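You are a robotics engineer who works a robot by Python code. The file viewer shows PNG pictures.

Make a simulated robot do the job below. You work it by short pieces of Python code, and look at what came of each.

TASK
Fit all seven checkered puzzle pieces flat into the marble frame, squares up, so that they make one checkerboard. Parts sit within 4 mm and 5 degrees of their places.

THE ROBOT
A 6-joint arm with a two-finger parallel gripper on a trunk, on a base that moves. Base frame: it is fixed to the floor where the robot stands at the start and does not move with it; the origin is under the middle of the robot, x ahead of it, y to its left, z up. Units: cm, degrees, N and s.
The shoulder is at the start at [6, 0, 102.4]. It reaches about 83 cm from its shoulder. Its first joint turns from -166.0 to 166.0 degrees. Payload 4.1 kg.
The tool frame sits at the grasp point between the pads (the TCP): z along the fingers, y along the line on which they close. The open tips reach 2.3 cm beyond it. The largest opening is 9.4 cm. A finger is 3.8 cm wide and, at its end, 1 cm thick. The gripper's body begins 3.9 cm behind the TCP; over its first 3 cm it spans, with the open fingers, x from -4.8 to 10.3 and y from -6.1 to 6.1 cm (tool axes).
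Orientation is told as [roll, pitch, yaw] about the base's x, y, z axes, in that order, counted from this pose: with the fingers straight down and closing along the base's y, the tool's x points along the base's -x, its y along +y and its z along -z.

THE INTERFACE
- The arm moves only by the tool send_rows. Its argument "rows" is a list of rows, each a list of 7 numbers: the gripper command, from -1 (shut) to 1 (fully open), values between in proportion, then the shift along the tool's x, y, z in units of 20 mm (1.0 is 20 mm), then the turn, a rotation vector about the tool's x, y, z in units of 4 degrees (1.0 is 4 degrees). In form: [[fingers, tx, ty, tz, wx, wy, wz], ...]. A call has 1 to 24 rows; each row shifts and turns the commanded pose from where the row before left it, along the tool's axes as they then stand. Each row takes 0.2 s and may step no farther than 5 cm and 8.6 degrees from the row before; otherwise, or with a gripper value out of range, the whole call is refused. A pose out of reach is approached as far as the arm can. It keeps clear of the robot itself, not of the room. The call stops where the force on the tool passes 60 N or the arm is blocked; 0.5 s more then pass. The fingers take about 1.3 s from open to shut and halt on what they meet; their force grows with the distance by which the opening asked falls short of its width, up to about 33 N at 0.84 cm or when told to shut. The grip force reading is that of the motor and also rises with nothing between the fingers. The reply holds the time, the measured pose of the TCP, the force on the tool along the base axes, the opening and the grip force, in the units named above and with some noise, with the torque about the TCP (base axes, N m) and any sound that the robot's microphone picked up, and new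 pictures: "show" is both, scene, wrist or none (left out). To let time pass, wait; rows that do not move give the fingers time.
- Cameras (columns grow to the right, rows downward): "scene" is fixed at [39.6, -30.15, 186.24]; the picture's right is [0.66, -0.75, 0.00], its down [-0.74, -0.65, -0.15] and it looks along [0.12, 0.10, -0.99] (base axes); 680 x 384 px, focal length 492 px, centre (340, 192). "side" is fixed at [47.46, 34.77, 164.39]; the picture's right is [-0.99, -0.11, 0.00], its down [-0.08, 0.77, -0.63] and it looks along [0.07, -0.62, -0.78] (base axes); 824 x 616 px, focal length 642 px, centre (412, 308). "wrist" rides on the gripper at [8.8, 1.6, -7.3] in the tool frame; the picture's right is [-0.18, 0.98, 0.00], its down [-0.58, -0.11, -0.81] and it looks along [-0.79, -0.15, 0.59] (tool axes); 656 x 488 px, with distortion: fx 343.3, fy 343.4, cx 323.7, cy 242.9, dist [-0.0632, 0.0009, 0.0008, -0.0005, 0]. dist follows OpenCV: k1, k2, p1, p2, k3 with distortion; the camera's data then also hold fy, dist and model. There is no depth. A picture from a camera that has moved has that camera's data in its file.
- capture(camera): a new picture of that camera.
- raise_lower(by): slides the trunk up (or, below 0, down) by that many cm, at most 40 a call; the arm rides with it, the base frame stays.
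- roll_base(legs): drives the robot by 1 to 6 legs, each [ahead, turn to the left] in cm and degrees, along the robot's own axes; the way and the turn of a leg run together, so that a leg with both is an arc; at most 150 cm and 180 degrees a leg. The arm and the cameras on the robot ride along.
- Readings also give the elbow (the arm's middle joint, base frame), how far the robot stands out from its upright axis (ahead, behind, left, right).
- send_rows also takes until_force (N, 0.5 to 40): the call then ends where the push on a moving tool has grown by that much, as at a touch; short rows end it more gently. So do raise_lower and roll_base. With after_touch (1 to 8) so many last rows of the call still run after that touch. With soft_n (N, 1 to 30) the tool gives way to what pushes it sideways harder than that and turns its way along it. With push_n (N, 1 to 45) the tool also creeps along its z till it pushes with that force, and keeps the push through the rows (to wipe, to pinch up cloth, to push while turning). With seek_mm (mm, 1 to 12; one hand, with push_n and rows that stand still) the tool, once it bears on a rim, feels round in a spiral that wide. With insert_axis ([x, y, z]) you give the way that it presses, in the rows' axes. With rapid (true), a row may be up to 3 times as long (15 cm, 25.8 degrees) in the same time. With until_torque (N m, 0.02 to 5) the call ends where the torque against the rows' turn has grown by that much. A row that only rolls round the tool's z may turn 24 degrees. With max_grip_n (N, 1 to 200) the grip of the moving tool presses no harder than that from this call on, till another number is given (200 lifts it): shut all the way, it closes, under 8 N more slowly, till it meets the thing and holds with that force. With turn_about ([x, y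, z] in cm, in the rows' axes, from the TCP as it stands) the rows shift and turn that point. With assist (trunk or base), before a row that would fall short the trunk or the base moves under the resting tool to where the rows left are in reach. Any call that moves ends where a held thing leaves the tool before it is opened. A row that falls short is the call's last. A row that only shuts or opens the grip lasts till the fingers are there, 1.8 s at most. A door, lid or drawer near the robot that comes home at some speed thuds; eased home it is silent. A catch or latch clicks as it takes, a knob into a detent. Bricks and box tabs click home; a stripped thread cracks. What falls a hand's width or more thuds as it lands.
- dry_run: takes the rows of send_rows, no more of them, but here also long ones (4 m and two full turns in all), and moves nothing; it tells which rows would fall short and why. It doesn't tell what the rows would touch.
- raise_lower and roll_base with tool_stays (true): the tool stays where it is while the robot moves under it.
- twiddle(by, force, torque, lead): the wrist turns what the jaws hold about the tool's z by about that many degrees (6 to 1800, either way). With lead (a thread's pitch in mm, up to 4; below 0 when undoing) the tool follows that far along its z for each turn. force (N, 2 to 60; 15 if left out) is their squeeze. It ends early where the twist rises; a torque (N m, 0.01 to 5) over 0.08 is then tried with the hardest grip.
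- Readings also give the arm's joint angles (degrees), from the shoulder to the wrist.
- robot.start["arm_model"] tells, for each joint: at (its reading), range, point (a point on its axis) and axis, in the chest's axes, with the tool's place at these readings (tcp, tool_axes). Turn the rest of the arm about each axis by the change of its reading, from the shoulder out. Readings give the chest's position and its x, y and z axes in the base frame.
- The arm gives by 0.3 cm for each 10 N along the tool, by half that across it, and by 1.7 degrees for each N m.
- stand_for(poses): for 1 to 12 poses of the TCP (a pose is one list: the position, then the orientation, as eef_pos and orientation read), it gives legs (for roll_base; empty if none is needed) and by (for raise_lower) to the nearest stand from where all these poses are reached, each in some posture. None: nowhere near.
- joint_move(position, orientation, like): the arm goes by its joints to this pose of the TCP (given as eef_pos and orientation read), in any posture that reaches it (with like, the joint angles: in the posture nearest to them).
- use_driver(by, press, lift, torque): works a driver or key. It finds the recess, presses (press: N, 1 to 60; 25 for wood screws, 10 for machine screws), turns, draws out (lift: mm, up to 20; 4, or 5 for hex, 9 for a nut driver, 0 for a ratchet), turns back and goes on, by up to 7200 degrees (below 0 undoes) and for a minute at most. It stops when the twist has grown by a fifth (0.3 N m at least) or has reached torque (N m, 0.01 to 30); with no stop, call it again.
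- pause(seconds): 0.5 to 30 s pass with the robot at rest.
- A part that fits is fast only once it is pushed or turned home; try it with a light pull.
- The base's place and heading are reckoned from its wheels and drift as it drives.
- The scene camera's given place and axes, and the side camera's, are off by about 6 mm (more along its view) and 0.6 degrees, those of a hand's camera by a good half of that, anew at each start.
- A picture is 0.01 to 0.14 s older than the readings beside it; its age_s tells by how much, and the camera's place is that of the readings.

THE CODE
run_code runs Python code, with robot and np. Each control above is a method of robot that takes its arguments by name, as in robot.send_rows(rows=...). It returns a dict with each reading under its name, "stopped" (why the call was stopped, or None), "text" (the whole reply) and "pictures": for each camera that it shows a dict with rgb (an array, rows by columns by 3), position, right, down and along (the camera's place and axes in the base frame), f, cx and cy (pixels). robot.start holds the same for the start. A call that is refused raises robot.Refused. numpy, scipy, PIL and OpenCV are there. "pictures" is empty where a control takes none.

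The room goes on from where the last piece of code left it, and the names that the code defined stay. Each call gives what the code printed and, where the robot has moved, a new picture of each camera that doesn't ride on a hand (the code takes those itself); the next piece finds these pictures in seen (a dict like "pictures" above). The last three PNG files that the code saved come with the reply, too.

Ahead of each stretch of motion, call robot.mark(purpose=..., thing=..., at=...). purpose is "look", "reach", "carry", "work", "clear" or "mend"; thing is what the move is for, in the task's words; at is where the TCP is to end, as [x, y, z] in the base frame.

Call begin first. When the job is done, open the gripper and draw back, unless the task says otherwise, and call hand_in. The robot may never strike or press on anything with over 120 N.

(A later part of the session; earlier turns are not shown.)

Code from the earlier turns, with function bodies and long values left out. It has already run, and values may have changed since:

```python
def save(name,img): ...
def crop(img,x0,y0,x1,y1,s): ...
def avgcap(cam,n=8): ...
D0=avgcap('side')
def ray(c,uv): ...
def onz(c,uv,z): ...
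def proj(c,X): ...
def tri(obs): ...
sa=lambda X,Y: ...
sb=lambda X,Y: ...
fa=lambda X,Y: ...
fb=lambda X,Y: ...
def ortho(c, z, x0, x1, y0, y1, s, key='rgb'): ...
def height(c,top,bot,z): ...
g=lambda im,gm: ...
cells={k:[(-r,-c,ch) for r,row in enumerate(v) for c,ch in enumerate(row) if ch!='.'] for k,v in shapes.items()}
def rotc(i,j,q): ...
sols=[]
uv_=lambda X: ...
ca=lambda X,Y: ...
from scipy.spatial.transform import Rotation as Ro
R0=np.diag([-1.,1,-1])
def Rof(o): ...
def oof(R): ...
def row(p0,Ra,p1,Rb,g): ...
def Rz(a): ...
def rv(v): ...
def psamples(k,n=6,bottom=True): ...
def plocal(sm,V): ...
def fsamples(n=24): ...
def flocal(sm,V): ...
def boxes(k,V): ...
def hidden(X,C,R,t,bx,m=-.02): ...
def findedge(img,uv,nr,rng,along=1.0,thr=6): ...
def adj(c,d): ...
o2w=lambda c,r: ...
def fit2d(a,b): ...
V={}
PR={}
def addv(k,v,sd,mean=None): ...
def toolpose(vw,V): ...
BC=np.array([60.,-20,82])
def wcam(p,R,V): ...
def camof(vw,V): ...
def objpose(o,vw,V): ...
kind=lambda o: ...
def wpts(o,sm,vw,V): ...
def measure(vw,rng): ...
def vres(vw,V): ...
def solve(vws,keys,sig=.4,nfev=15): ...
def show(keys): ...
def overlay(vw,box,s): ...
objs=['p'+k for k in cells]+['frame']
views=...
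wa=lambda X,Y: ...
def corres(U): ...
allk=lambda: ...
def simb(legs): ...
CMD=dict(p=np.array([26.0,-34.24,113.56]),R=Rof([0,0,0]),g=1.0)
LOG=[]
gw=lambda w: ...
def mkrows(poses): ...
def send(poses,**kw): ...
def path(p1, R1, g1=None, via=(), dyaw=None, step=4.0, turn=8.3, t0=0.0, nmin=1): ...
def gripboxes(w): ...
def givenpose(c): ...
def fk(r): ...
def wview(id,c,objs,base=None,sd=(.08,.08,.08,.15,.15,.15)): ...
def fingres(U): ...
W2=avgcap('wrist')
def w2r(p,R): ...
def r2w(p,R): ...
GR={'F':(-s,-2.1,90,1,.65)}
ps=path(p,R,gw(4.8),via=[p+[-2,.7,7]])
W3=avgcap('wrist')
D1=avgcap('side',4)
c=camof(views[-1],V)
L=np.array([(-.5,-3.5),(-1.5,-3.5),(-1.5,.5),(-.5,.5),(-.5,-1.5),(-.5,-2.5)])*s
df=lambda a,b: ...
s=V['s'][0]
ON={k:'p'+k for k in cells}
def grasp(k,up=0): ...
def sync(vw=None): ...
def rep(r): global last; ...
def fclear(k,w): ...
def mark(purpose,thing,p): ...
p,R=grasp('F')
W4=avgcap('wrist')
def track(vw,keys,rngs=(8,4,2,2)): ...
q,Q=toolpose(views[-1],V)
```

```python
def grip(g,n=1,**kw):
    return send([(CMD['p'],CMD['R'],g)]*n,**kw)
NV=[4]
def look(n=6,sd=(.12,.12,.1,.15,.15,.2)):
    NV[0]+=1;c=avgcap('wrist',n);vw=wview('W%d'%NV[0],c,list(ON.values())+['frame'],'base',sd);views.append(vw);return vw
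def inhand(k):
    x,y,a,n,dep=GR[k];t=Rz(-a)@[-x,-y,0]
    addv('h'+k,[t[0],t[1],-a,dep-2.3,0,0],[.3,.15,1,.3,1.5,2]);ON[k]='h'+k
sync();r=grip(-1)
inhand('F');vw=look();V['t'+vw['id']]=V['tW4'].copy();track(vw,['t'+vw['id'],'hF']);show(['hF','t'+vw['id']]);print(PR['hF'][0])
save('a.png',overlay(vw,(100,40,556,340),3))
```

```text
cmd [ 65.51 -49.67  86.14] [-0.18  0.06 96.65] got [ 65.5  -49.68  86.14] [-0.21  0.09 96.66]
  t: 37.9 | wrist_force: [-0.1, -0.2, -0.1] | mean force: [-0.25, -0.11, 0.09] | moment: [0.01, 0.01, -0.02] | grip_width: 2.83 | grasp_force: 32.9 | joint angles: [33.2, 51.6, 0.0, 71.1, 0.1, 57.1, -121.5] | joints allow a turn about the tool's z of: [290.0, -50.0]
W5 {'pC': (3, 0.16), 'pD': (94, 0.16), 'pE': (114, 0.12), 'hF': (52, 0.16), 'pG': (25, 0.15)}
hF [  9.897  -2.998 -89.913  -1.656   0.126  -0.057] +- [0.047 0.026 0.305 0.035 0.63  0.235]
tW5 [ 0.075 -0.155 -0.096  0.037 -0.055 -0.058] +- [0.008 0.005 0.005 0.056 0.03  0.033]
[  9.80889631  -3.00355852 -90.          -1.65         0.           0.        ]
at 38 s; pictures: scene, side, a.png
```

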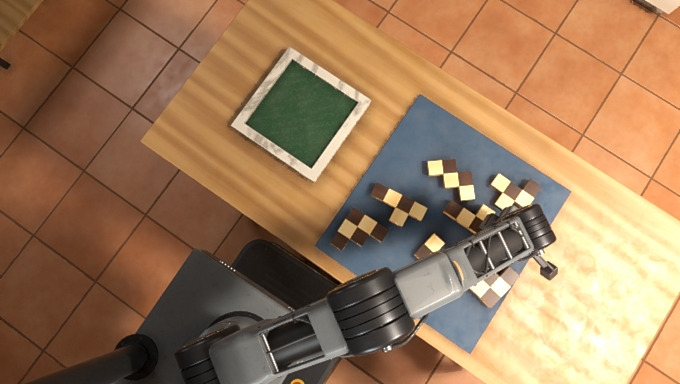

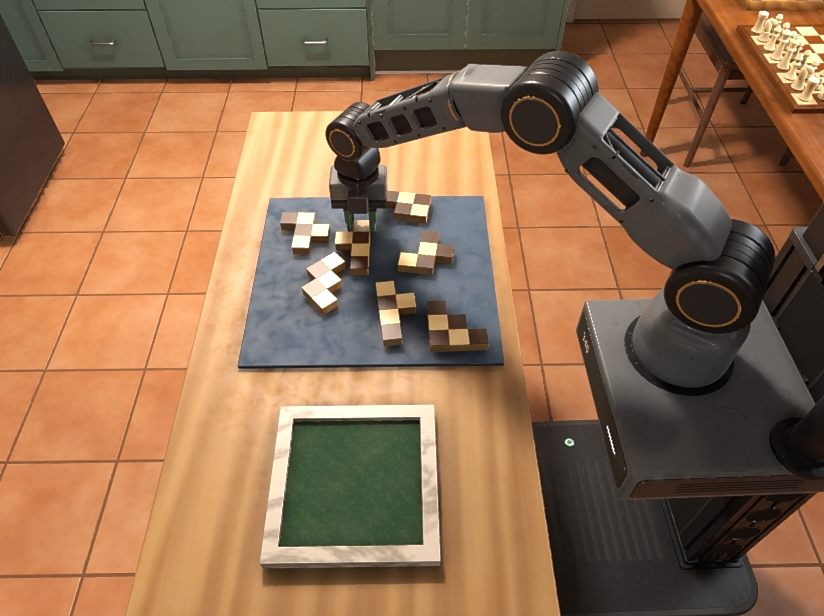

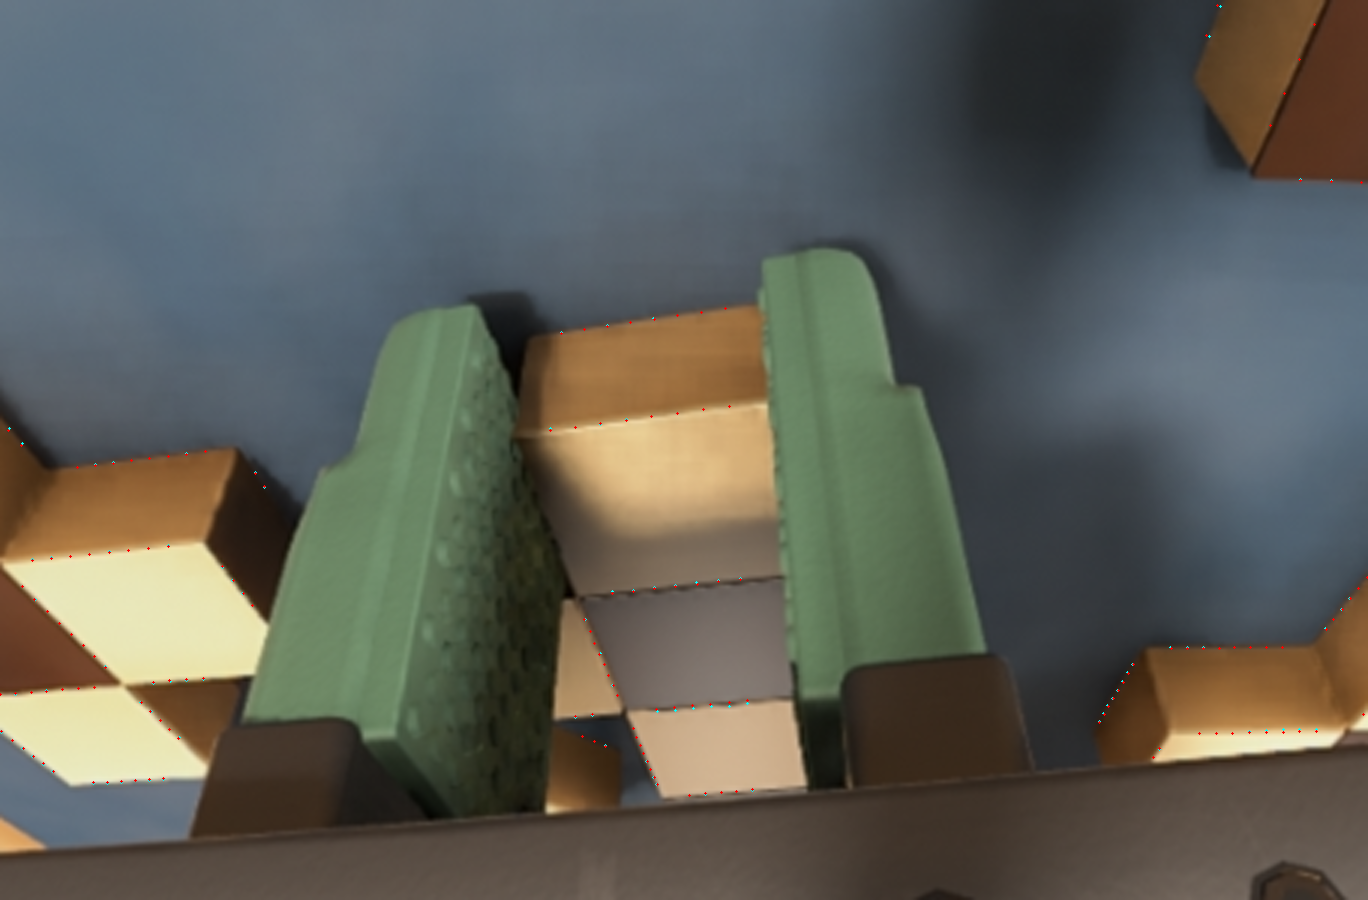

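```python
SOL=sols[0]
def nominal(k):
    q,a,b=SOL[k][:3];s=V['s'][0];return np.array([(a-2.5)*s,(b-2.5)*s,(q*90+90)%360-90.])
def placepose(k,d=(0,0,0),up=0,level=True):
    v=nominal(k)+d;Rf,tf=objpose('frame',None,V);Rp=Rf@Rz(v[2]);tp=tf+Rf@[v[0],v[1],V['h'][0]-V['fd'][0]+up]
    h=V[ON[k]];Rh=(rv([h[4],h[5],0]) if level else np.eye(3))@Rz(h[2]);Rt=Rp@Rh.T
    return tp-Rt@[h[0],h[1],h[3]],Rt@R0
def arc(p1,R1,g1=None,up0=2.2,up1=0.5,top=2.5,dyaw=None,vmax=4.6,acc=.9,turn=8.3):
    p0=CMD['p'];p1=np.array(p1);g1=CMD['g'] if g1 is None else g1;z=np.array([0,0,1.])
    a=p0+up0*z;b=p1+up1*z;zt=max(a[2],b[2])+top;t=np.linspace(0,1,400)[:,None]
    c1=np.r_[a[:2],zt];c2=np.r_[b[:2],zt]
    pts=np.vstack([p0,(1-t)**3*a+3*t*(1-t)**2*c1+3*t*t*(1-t)*c2+t**3*b,p1]);L=np.r_[0,np.cumsum(np.linalg.norm(np.diff(pts,axis=0),axis=1))]
    if dyaw is None: dyaw=oof(R1)[2]-oof(CMD['R'])[2]
    rest=Ro.from_matrix((Rz(dyaw)@CMD['R']).T@R1).as_rotvec()
    for n in range(3,60):
        i=np.arange(n);v=np.minimum(vmax,np.minimum((i+1)*acc,(n-i-.3)*acc))
        if v.sum()<L[-1]: continue
        d=np.cumsum(v)/v.sum()*L[-1];w=(np.r_[0,d[:-1]]>=up0*.9).astype(float)
        if w.sum()==0: continue
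        w[np.argmax(w)]*=.6;w[-1]*=.6;q=np.cumsum(w)/w.sum()
        if abs(dyaw)*w.max()/w.sum()>turn: continue
        return [(np.array([np.interp(x,L,pts[:,j]) for j in range(3)]),Rz(dyaw*u)@CMD['R']@Ro.from_rotvec(rest*u).as_matrix(),float(np.clip(CMD['g']+(g1-CMD['g'])*u,-1,1))) for x,u in zip(d,q)]
def go(ps,**kw):
    assert len(ps)<=24,len(ps)
    t=robot.dry_run(rows=mkrows(ps))['text'];assert 'every row' in t,t
    return send(ps,**kw)
def inframe(k,vw):
    R,t=objpose(ON[k],vw,V);Rf,tf=objpose('frame',vw,V);n=nominal(k);s=V['s'][0]
    cs=np.array([[i*s,j*s,0] for i,j,_ in cells[k]]);X=(cs@R.T+t-tf)@Rf;N=cs@Rz(n[2]).T+[n[0],n[1],V['h'][0]-V['fd'][0]]
    e=Ro.from_matrix(Rf.T@R@Rz(-n[2])).as_euler('xyz',degrees=True)
    print(k,'off',(X-N).mean(0).round(3),'rpy',e.round(2),'z',(X-N)[:,2].round(2));return (X-N).mean(0),e
sync(vw);p,R=placepose('F',(-.3,-.3,0),1.9,False);print(p,oof(R))
mark('carry','first checkered puzzle piece',placepose('F',level=False)[0])
r=go(arc(p,R))
addv('hF2',V['hF'],[.1,.05,.4,.2,1,2]);ON['F']='hF2'
vw=look();track(vw,['t'+vw['id'],'hF2'],(12,8,4,2,2));show(['hF2','t'+vw['id']]);inframe('F',vw)
save('a.png',overlay(vw,(0,0,656,340),2))
```

```text
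[55.59111743  5.37986526 88.19698682] [0.         0.         6.70679602]
cmd [55.59  5.38 88.2 ] [0.   0.   6.71] got [55.88  5.7  88.2 ] [0.05 0.29 6.74]
  t: 41.9 | wrist_force: [-0.5, -0.3, -0.5] | moment: [-0.01, 0.02, -0.01] | grip_width: 2.83 | grasp_force: 33.5 | joint angles: [-28.3, 41.6, 0.0, 85.4, 0.1, 53.3, 29.9] | joints allow a turn about the tool's z of: [140.0, -200.0]
W6 {'hF2': (51, 0.33), 'frame': (158, 0.15)}
hF2 [  9.821  -2.976 -90.204  -1.627   0.148   0.312] +- [0.052 0.022 0.243 0.032 0.581 0.26 ]
tW6 [ 0.031 -0.088 -0.12  -0.077 -0.054 -0.02 ] +- [0.024 0.009 0.022 0.071 0.07  0.079]
F off [-0.02  -0.06   1.824] rpy [ 0.11  0.56 -0.27] z [1.83 1.78 1.81 1.84 1.87]
at 42 s; pictures: scene, side, a.png
```

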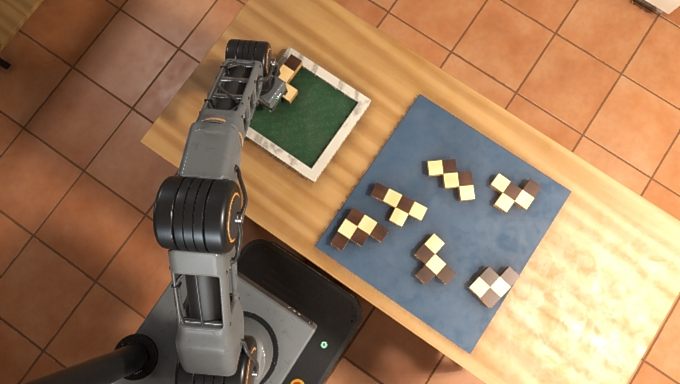

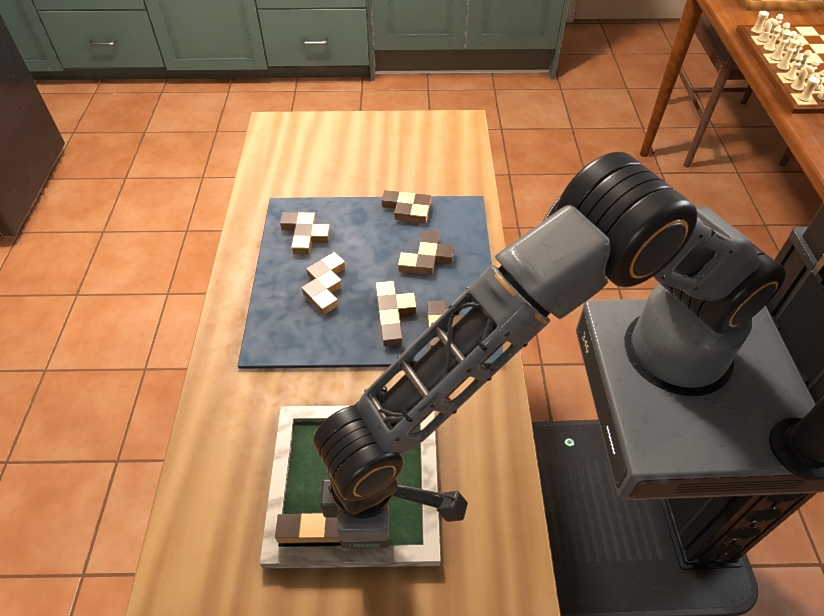

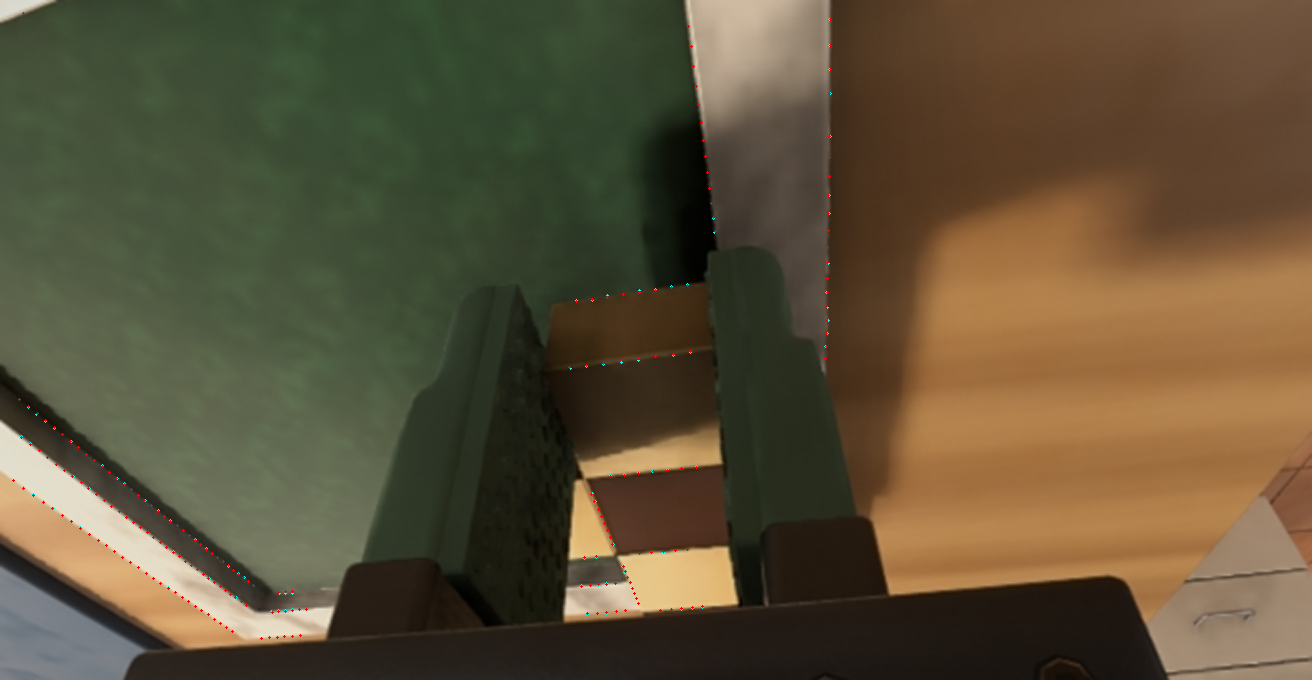

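```python
def T(p,R): M=np.eye(4);M[:3,:3]=R;M[:3,3]=p;return M
vd={v['id']:v for v in views}
p2,R2=givenpose(W2);C=T(p2,R2)
steps=[(T(p2,Rof([0,0,oof(R2)[2]])),T(*LOG[2][:2]),'W3'),(T(*toolpose(vd['W3'],V)),T(*LOG[3][:2]),'W4'),(T(*toolpose(vd['W5'],V)),T(*LOG[5][:2]),'W6')]
M=T(p2,R2)
for S_,E_,w_ in steps:
    d=np.linalg.inv(S_)@E_;C=C@d;M=M@d;G_=T(vd[w_]['p'],vd[w_]['R'])
    print(w_,'persist',(G_[:3,3]-C[:3,3]).round(2),(oof(G_[:3,:3])-oof(C[:3,:3])).round(2),'remeasure',(G_[:3,3]-M[:3,3]).round(2),(oof(G_[:3,:3])-oof(M[:3,:3])).round(2));M=G_
def fixview(cam,vw,objs,n=3):
    c=avgcap(cam,n);return dict(id=vw['id'],cam=cam,img=c['rgbf'],objs=objs,p=vw['p'],R=vw['R'],w=vw['w'],base='base')
solve(views,allk());show(['s','g','h','zt','zf','fi','fo','fd','mount','fing','frame','base','hF','hF2','bwrist']+['tW%d'%i for i in range(7)]);inframe('F',vw)
print('wall gap',V['fi']-3*V['s'])
save('a.png',crop(seen['side']['rgb'],255,480,395,580,9));save('b.png',crop(seen['scene']['rgb'],250,40,340,120,12));save('c.png',(255*(crop(np.clip(vw['img'],0,255).astype(np.uint8),250,0,450,320,4)/255.)**.6).astype(np.uint8))
```

```text
W3 persist [-0.14 -0.15 -0.09] [ 0.23 -0.2   0.11] remeasure [-0.14 -0.15 -0.09] [ 0.23 -0.2   0.11]
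W4 persist [-0.12 -0.   -0.04] [ 0.03 -0.1   0.18] remeasure [0.03 0.14 0.06] [-0.21  0.09  0.07]
W6 persist [ 0.11  0.13 -0.03] [0.16 0.23 0.17] remeasure [ 0.41  0.17 -0.08] [ 0.06  0.21 -0.01]
s [3.] +- [0.006]
g [0.02] +- [0.002]
h [1.684] +- [0.005]
zt [84.433] +- [0.077]
zf [83.799] +- [0.079]
fi [9.042] +- [0.017]
fo [11.041] +- [0.021]
fd [0.811] +- [0.009]
mount [-0.718  0.154  0.696  0.047  0.269 -0.171] +- [0.053 0.025 0.072 0.055 0.059 0.098]
fing [ 1.859  0.077  2.296 -2.877] +- [0.025 0.033 0.039 0.057]
frame [59.088 -1.499  6.804] +- [0.096 0.094 0.129]
base [-1.664 -0.416 -0.033 -0.005 -0.006  0.304] +- [0.082 0.087 0.041 0.041 0.043 0.106]
hF [  9.917  -3.003 -89.922  -1.676   0.047  -0.122] +- [0.058 0.029 0.27  0.073 0.551 0.205]
hF2 [  9.808  -2.975 -90.269  -1.637   0.168   0.379] +- [0.056 0.025 0.225 0.07  0.51  0.231]
bwrist [0.15] +- [0.019]
tW0 [ 0.03   0.011 -0.012  0.01  -0.002  0.019] +- [0.043 0.045 0.041 0.059 0.063 0.079]
tW1 [-0.073 -0.009  0.106 -0.009  0.061  0.026] +- [0.05  0.055 0.041 0.063 0.07  0.084]
tW2 [-0.074  0.01  -0.004  0.074  0.152  0.002] +- [0.052 0.052 0.041 0.065 0.071 0.074]
tW3 [ 0.025  0.122  0.027 -0.039 -0.01  -0.032] +- [0.045 0.044 0.038 0.07  0.064 0.074]
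tW4 [ 0.046 -0.076 -0.041 -0.002 -0.036 -0.035] +- [0.046 0.046 0.04  0.074 0.062 0.074]
tW5 [ 0.041 -0.072 -0.044  0.013 -0.043 -0.039] +- [0.047 0.046 0.04  0.074 0.063 0.076]
tW6 [-0.036 -0.054 -0.061 -0.082 -0.047 -0.007] +- [0.089 0.084 0.051 0.082 0.082 0.101]
F off [-0.039 -0.051  1.825] rpy [ 0.11  0.63 -0.36] z [1.83 1.77 1.81 1.84 1.87]
wall gap [0.04116178]
at 42 s; pictures: a.png, b.png, c.png
```

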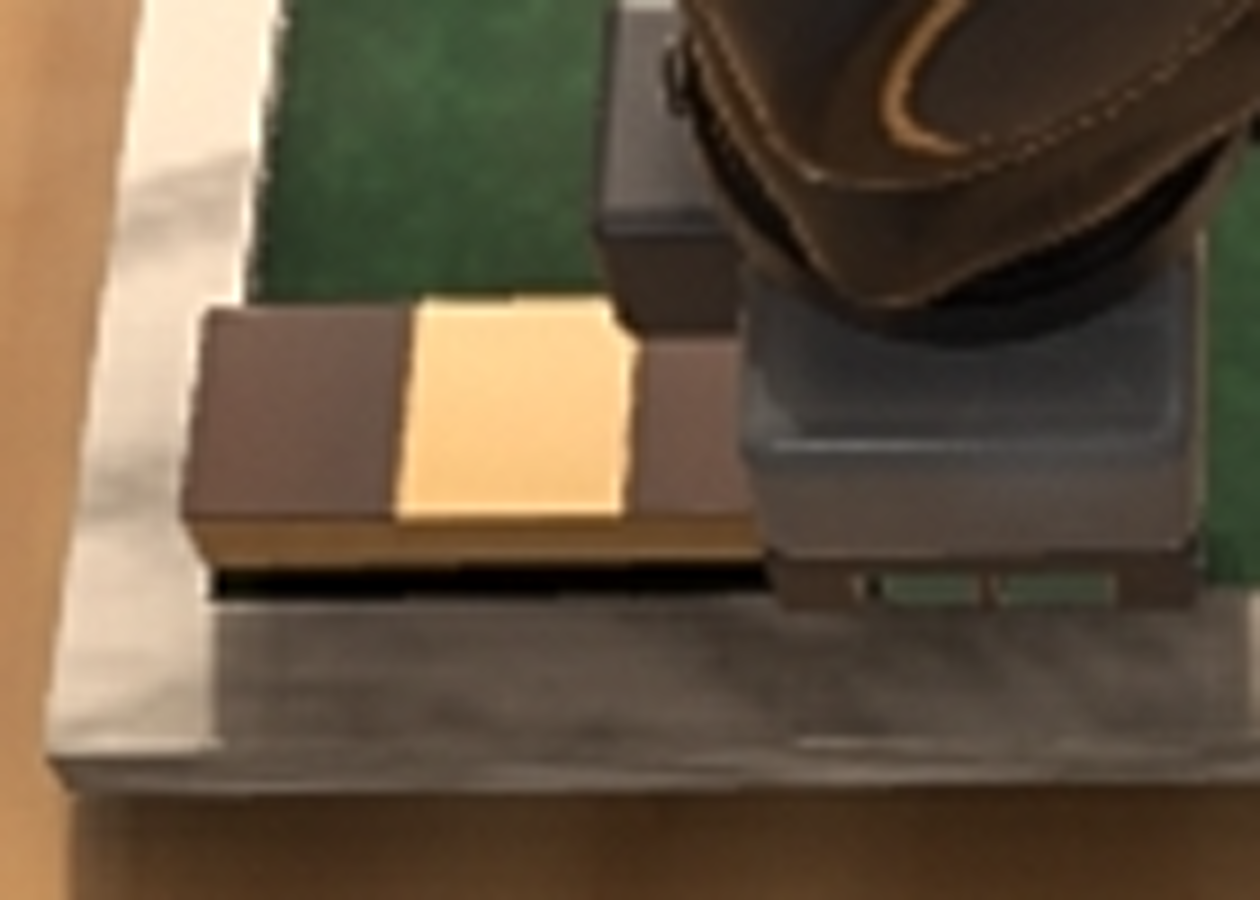

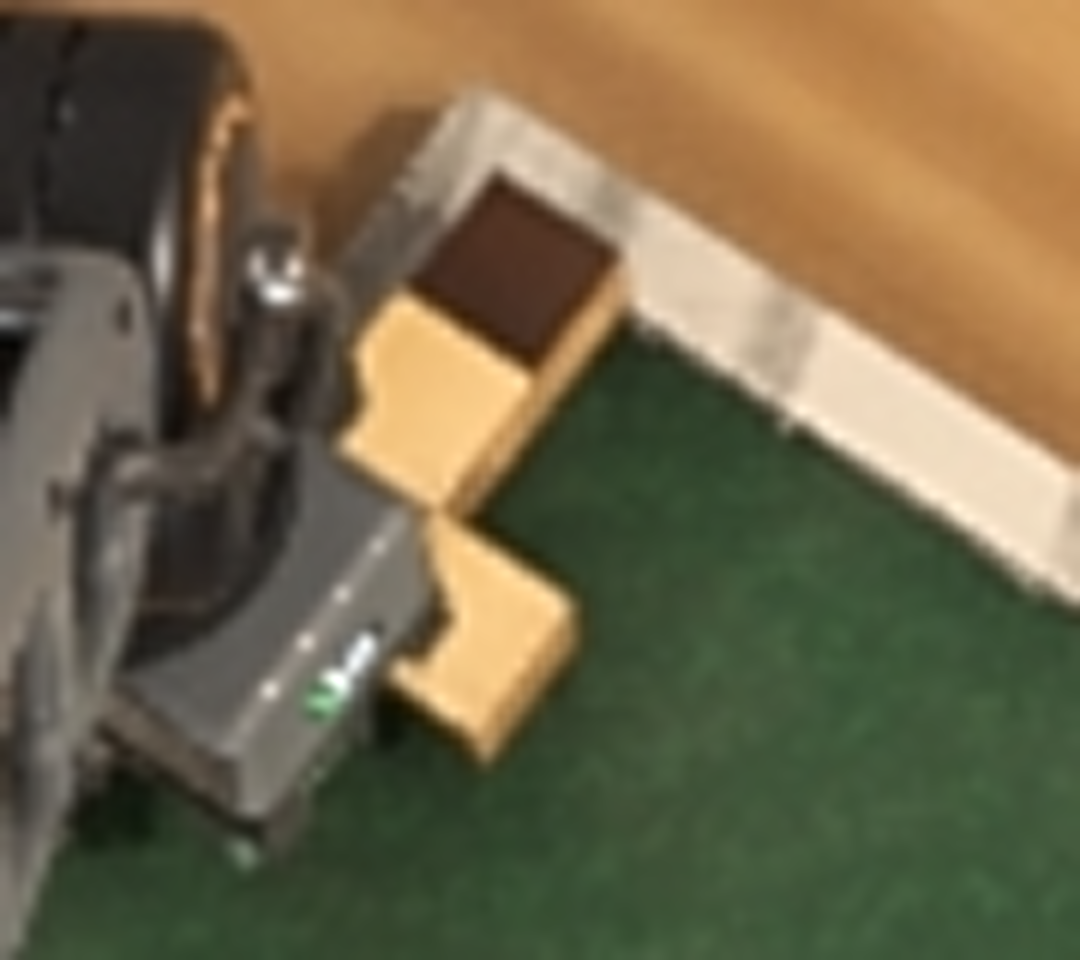

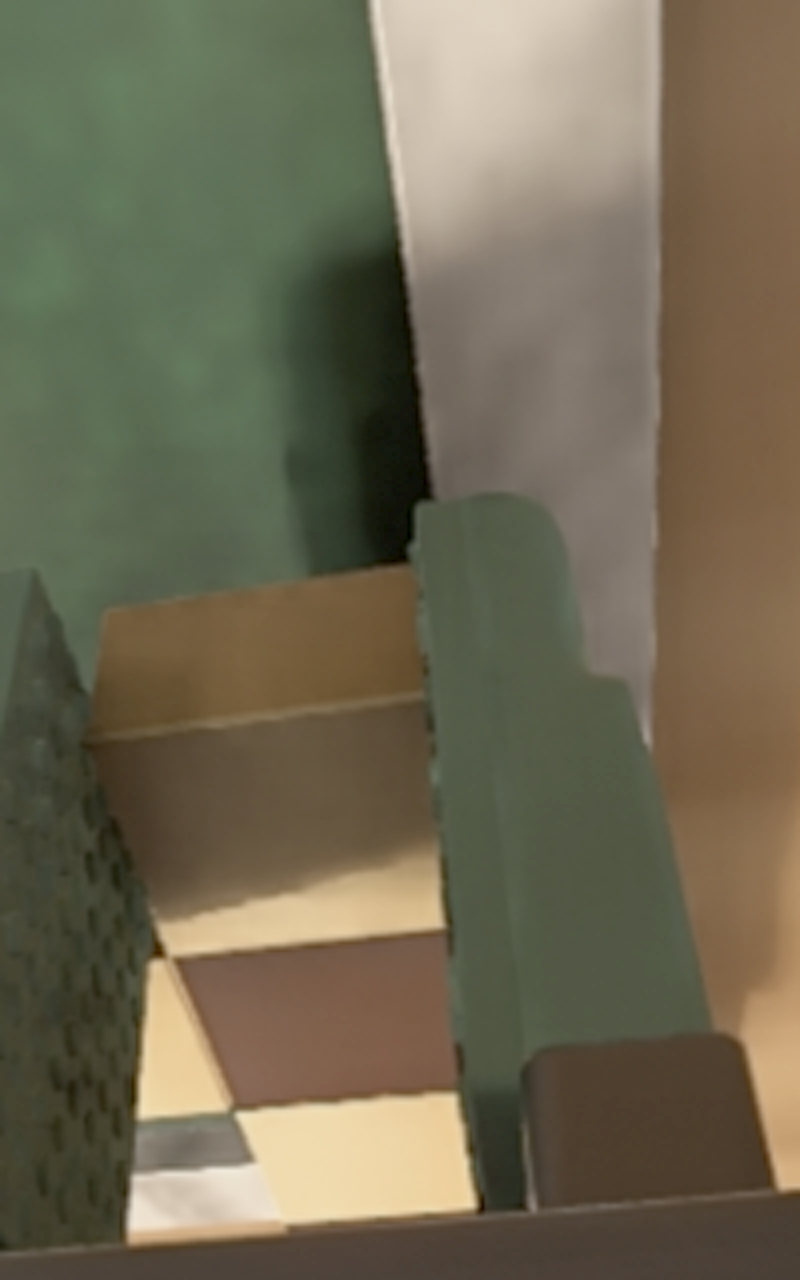

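```python
CMD['p'],CMD['R']=r2w(C[:3,3]+[-.05,0,-.05],rv([.14,-.02,.15])@C[:3,:3]);print(CMD['p'],oof(CMD['R']))
def fine(k,vw,d,up,tilt=0.):
    # commanded pose that brings the held piece from where it is seen to nominal + d
    off,e=inframe(k,vw);Rf,tf=objpose('frame',vw,V);R,t=objpose(ON[k],vw,V)
    c=t+R@np.mean([[i*s,j*s,0] for i,j,_ in cells[k]],0);p,_=toolpose(vw,V)
    dR=Rf@rv([-e[0]*tilt,-e[1]*tilt,d[2]-e[2]])@Rf.T
    return CMD['p']+Rf@(np.array([d[0],d[1],up])-off)+(dR@(p-c)-(p-c)),dR@CMD['R']
s=V['s'][0]
V['hF2']=(V['hF2']+V['hF'])/2
p,R=fine('F',vw,(-.27,-.22,0),.3,.7)
r=send(path(p,R,via=[p+[0,0,1.2]],step=.5),until_force=4)
vw=look();track(vw,['t'+vw['id']]);show(['t'+vw['id']]);inframe('F',vw)
save('a.png',overlay(vw,(0,0,656,340),2))
```

```text
[55.74927939  5.50359556 88.15651517] [0.0109883  0.02186657 6.70442922]
F off [ 0.008 -0.079  1.782] rpy [ 0.05  0.38 -0.19] z [1.79 1.75 1.77 1.79 1.81]
cmd [55.48  5.31 86.65] [-0.02 -0.24  6.89] got [55.57  5.36 86.61] [-0.19 -0.38  6.82]
  t: 43.4 | wrist_force: [0.4, 0.5, 0.5] | moment: [-0.01, 0.03, -0.01] | grip_width: 2.83 | grasp_force: 33.0 | joint angles: [-28.5, 42.3, 0.0, 87.3, -0.4, 50.2, 30.3] | joints allow a turn about the tool's z of: [140.0, -200.0]
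W7 {'hF2': (49, 0.35), 'frame': (144, 0.09)}
tW7 [ 0.01  -0.015 -0.042 -0.106 -0.008 -0.027] +- [0.011 0.009 0.021 0.076 0.076 0.084]
F off [-0.293 -0.278  0.288] rpy [-0.19 -0.25 -0.11] z [0.29 0.31 0.29 0.28 0.27]
at 43 s; pictures: scene, side, a.png
```

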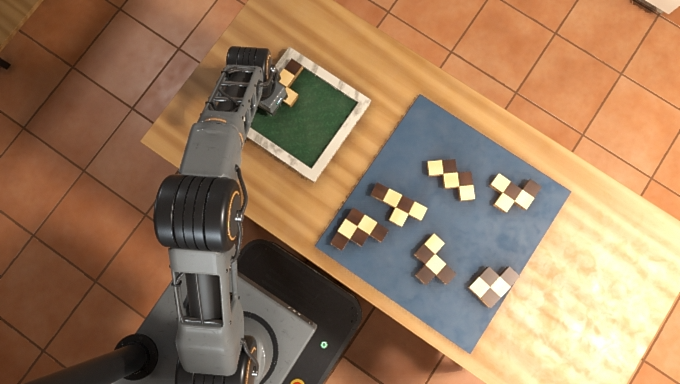

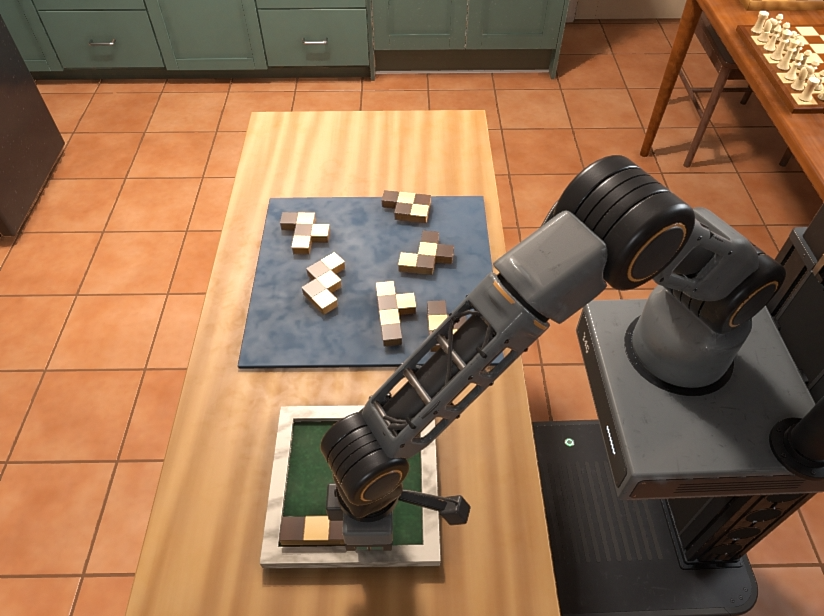

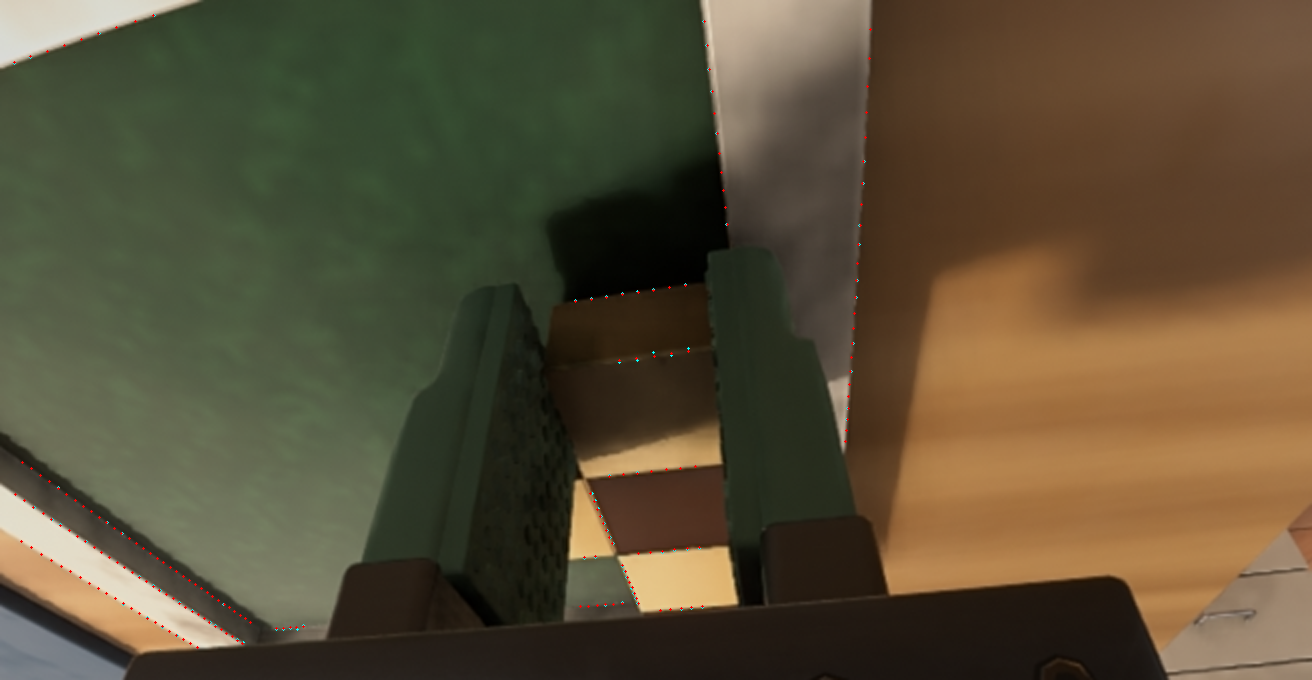

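```python
p,R=fine('F',vw,(-.27,.1,0),0.0,0)
r=send(path(p,R,via=[p+[0,0,.2]],step=.2),until_force=5)
vw=look();track(vw,['t'+vw['id']]);show(['t'+vw['id']]);inframe('F',vw)
save('a.png',overlay(vw,(0,0,656,340),2));save('b.png',crop(avgcap('side',2)['rgb'],255,480,395,580,9))
```

```text
F off [-0.293 -0.278  0.288] rpy [-0.19 -0.25 -0.11] z [0.29 0.31 0.29 0.28 0.27]
cmd [55.46  5.68 86.36] [-0.02 -0.24  7.  ] got [55.51  5.77 86.43] [-0.21 -0.44  6.92]
  t: 44.3 | wrist_force: [0.1, 0.0, 3.1] | moment: [-0.04, 0.01, 0.02] | grip_width: 2.83 | grasp_force: 32.7 | joint angles: [-28.9, 42.9, 0.0, 86.6, -0.5, 50.4, 30.7] | joints allow a turn about the tool's z of: [140.0, -200.0]
W8 {'hF2': (50, 0.33), 'frame': (132, 0.12)}
tW8 [ 0.054 -0.05  -0.005 -0.098  0.104 -0.111] +- [0.013 0.009 0.023 0.079 0.081 0.098]
F off [-0.27   0.092  0.139] rpy [-0.19 -0.19 -0.09] z [0.14 0.15 0.14 0.13 0.12]
at 44 s; pictures: scene, side, a.png, b.png
```

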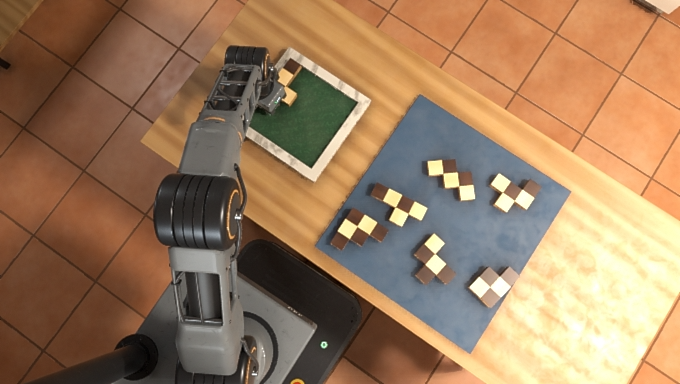

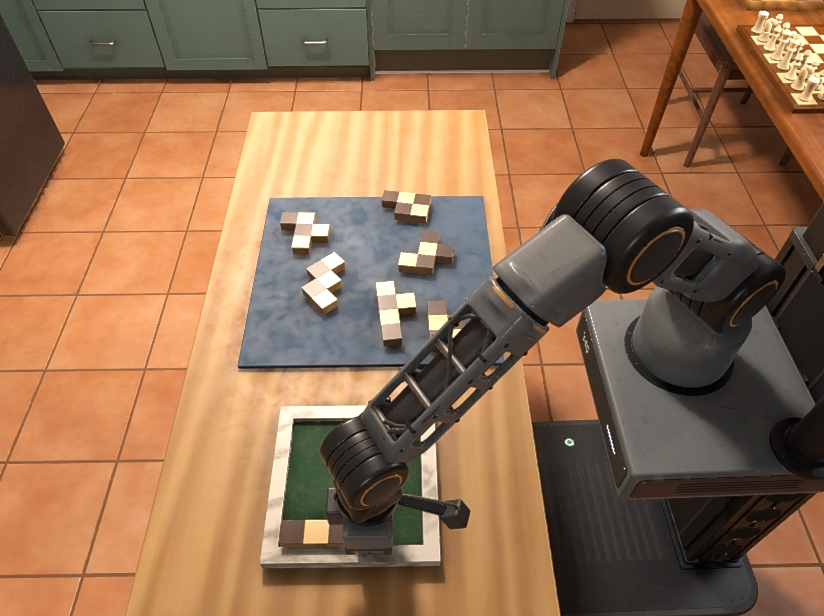

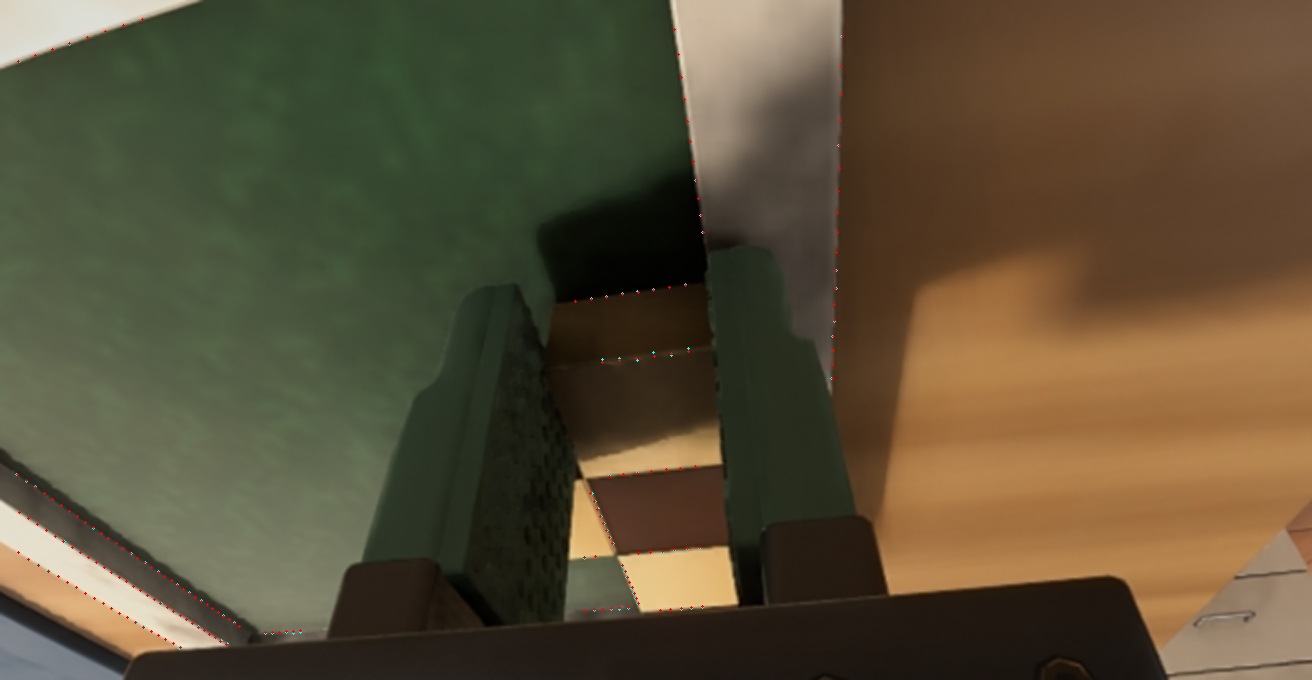

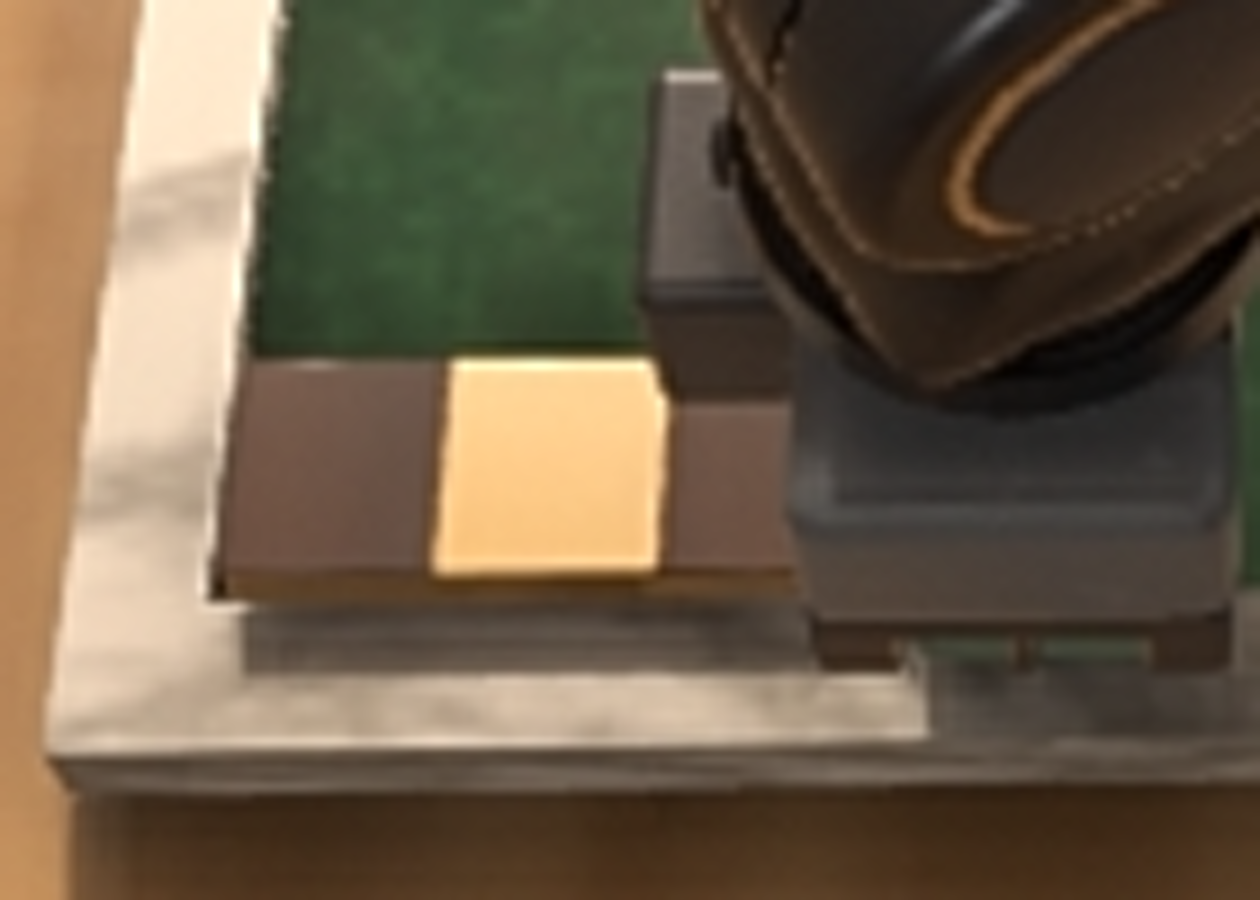

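```python
def placed(k,vw):
    R,t=objpose(ON[k],vw,V);Rf,tf=objpose('frame',vw,V);l=Rf.T@(t-tf);n=nominal(k)
    a=Ro.from_matrix(Rf.T@R@Rz(-n[2])).as_euler('xyz',degrees=True)[2]
    addv('q'+k,[l[0],l[1],n[2]+a],[.3,.3,2]);ON[k]='q'+k
GR['D']=(-1.5*s,-3.75,-90,2,1.1);print(fclear('D',7.6))
placed('F',vw)
mark('clear','first checkered puzzle piece',CMD['p']+[0,0,2.2]);grip(gw(4.0))
p,R=grasp('D',3.2);mark('reach','second checkered puzzle piece',grasp('D')[0])
r=go(arc(p,R,gw(7.6)))
vw=look();track(vw,['t'+vw['id']],(12,8,4,2,2));show(['t'+vw['id']])
save('a.png',overlay(vw,(0,0,656,340),2))
```

```text
{'D': 0.35}
cmd [55.46  5.68 86.36] [-0.02 -0.24  7.  ] got [55.49  5.7  86.4 ] [-0.24 -0.39  6.93]
  t: 45.3 | wrist_force: [0.2, 0.2, -0.1] | mean force: [0.13, 0.16, 0.9] | moment: [0.03, -0.02, 0.04] | grip_width: 4.02 | grasp_force: 0.1 | joint angles: [-28.9, 42.9, 0.0, 86.6, -0.5, 50.2, 30.7] | joints allow a turn about the tool's z of: [140.0, -200.0]
cmd [ 51.58 -45.11  88.83] [  0.     0.   -92.21] got [ 51.6  -45.19  89.02] [  0.12  -0.21 -92.22]
  t: 49.2 | wrist_force: [0.3, -0.3, 0.0] | moment: [-0.03, -0.03, 0.0] | grip_width: 7.45 | grasp_force: 0.0 | joint angles: [35.5, 25.5, 0.0, 111.8, -0.1, 42.6, 65.2] | joints allow a turn about the tool's z of: [100.0, -230.0]
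W9 {'pD': (112, 0.3), 'pG': (38, 0.17)}
tW9 [-0.26   0.     0.007  0.117  0.013 -0.007] +- [0.011 0.011 0.017 0.074 0.12  0.051]
at 49 s; pictures: scene, side, a.png
```

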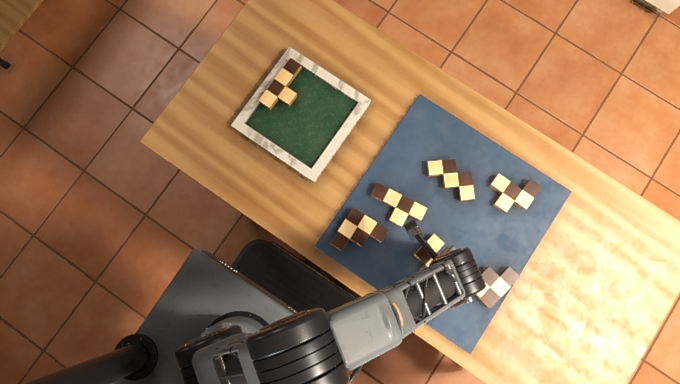

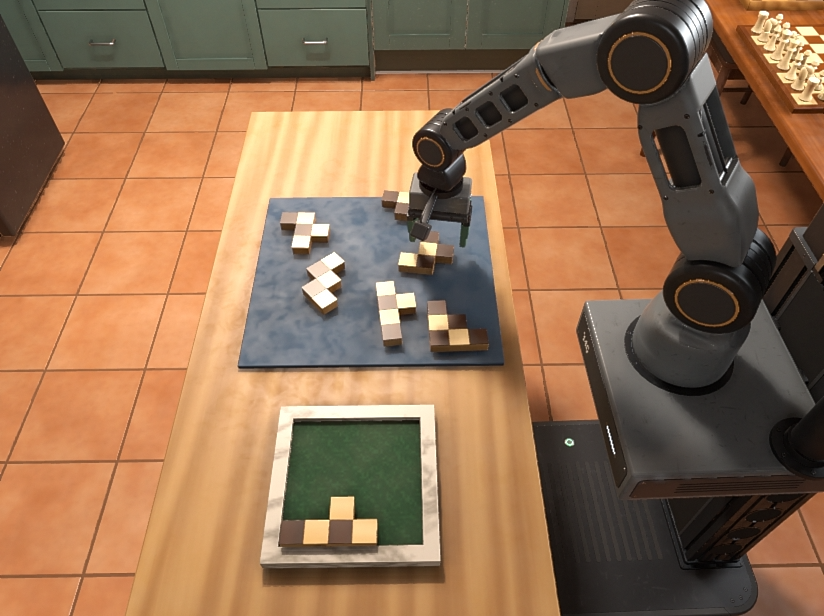

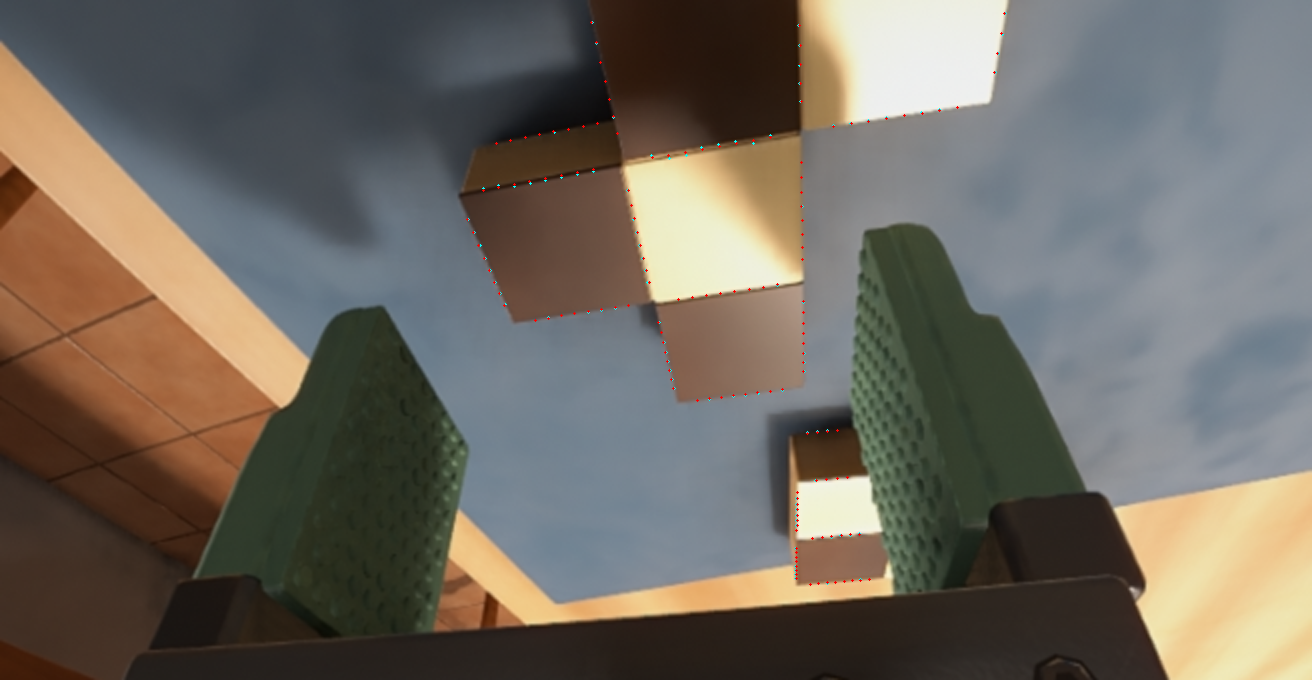

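```python
def board(extra=()):
    qs=[o for o in ON.values() if o[0]=='q'];vs=[]
    for cam in ('scene','side'):
        vs.append(dict(id=cam,cam=cam,img=avgcap(cam,3)['rgbf'],objs=qs+['frame']))
    old=V['frame'].copy();PR['frame']=(old.copy(),PR['frame'][1])
    for rng in (2.5,1.5,1.5):
        for v in vs: measure(v,rng)
        solve(vs,qs+['frame'])
    print('frame moved',(V['frame']-old).round(3))
    for o in qs: inframe(o[1],None)
    return vs
vs=board()
def descend(k,vw):
    p,R=grasp(k);q,Q=toolpose(vw,V);print('correction',(p-q).round(2),(oof(R)-oof(Q)).round(2))
    p1=CMD['p']+p-q;R1=Rz(oof(R)[2]-oof(Q)[2])@CMD['R']
    return send(path(p1,R1,via=[p1+[0,0,2]],step=1.2))
descend('D',vw)
v0=vw;vw=look();V['t'+vw['id']]=V['t'+v0['id']].copy();track(vw,['t'+vw['id']]);q,Q=toolpose(vw,V);p,R=grasp('D');print(V['t'+vw['id']].round(3),q-p,oof(Q)-oof(R))
assert np.median(np.abs(np.concatenate(vres(vw,V))))<.5 and np.abs(q-p).max()<.3
grip(-1);inhand('D');v0=vw;vw=look();V['t'+vw['id']]=V['t'+v0['id']].copy();track(vw,['t'+vw['id'],'hD']);show(['hD','t'+vw['id']]);print(PR['hD'][0])
save('a.png',overlay(vw,(100,0,556,340),3));save('b.png',overlay(vs[1],(255,395,450,580),6))
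```

```text
frame moved [-0.004 -0.001 -0.009]
F off [-0.194  0.011 -0.   ] rpy [ 0.    0.   -0.15] z [-0. -0. -0. -0. -0.]
correction [ 0.24  0.08 -3.39] [-0.1   0.09  0.02]
cmd [ 51.82 -45.04  85.44] [  0.     0.   -92.19] got [ 51.92 -45.14  85.58] [ -0.     0.06 -92.11]
  t: 50.4 | wrist_force: [0.9, 0.1, 1.2] | moment: [-0.01, -0.03, 0.04] | grip_width: 7.45 | grasp_force: 0.1 | joint angles: [35.2, 30.3, 0.0, 111.5, 0.0, 38.2, 65.3] | joints allow a turn about the tool's z of: [100.0, -230.0]
W10 {'pD': (125, 0.22), 'pG': (9, 1.06)}
[-0.232  0.011 -0.04   0.137  0.156 -0.153] [ 0.10103255 -0.01271605 -0.09498713] [-0.16333113  0.19333794 -0.05477924]
cmd [ 51.82 -45.04  85.44] [  0.     0.   -92.19] got [ 51.91 -45.13  85.58] [  0.01   0.08 -92.11]
  t: 51.7 | wrist_force: [0.4, 0.3, 0.1] | mean force: [0.08, -0.07, 0.27] | moment: [-0.01, 0.02, 0.01] | grip_width: 5.85 | grasp_force: 32.7 | joint angles: [35.2, 30.3, 0.0, 111.5, 0.1, 38.2, 65.3] | joints allow a turn about the tool's z of: [100.0, -230.0]
W11 {'hD': (104, 0.25), 'pG': (5, 0.62)}
hD [-3.751  4.487 90.155 -1.11   0.532 -0.377] +- [0.009 0.005 0.094 0.012 0.178 0.126]
tW11 [ 0.003  0.043 -0.075  0.033  0.031  0.028] +- [0.12  0.105 0.057 0.147 0.146 0.198]
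[-3.75        4.50061923 90.         -1.2         0.          0.        ]
at 52 s; pictures: scene, side, a.png, b.png
```

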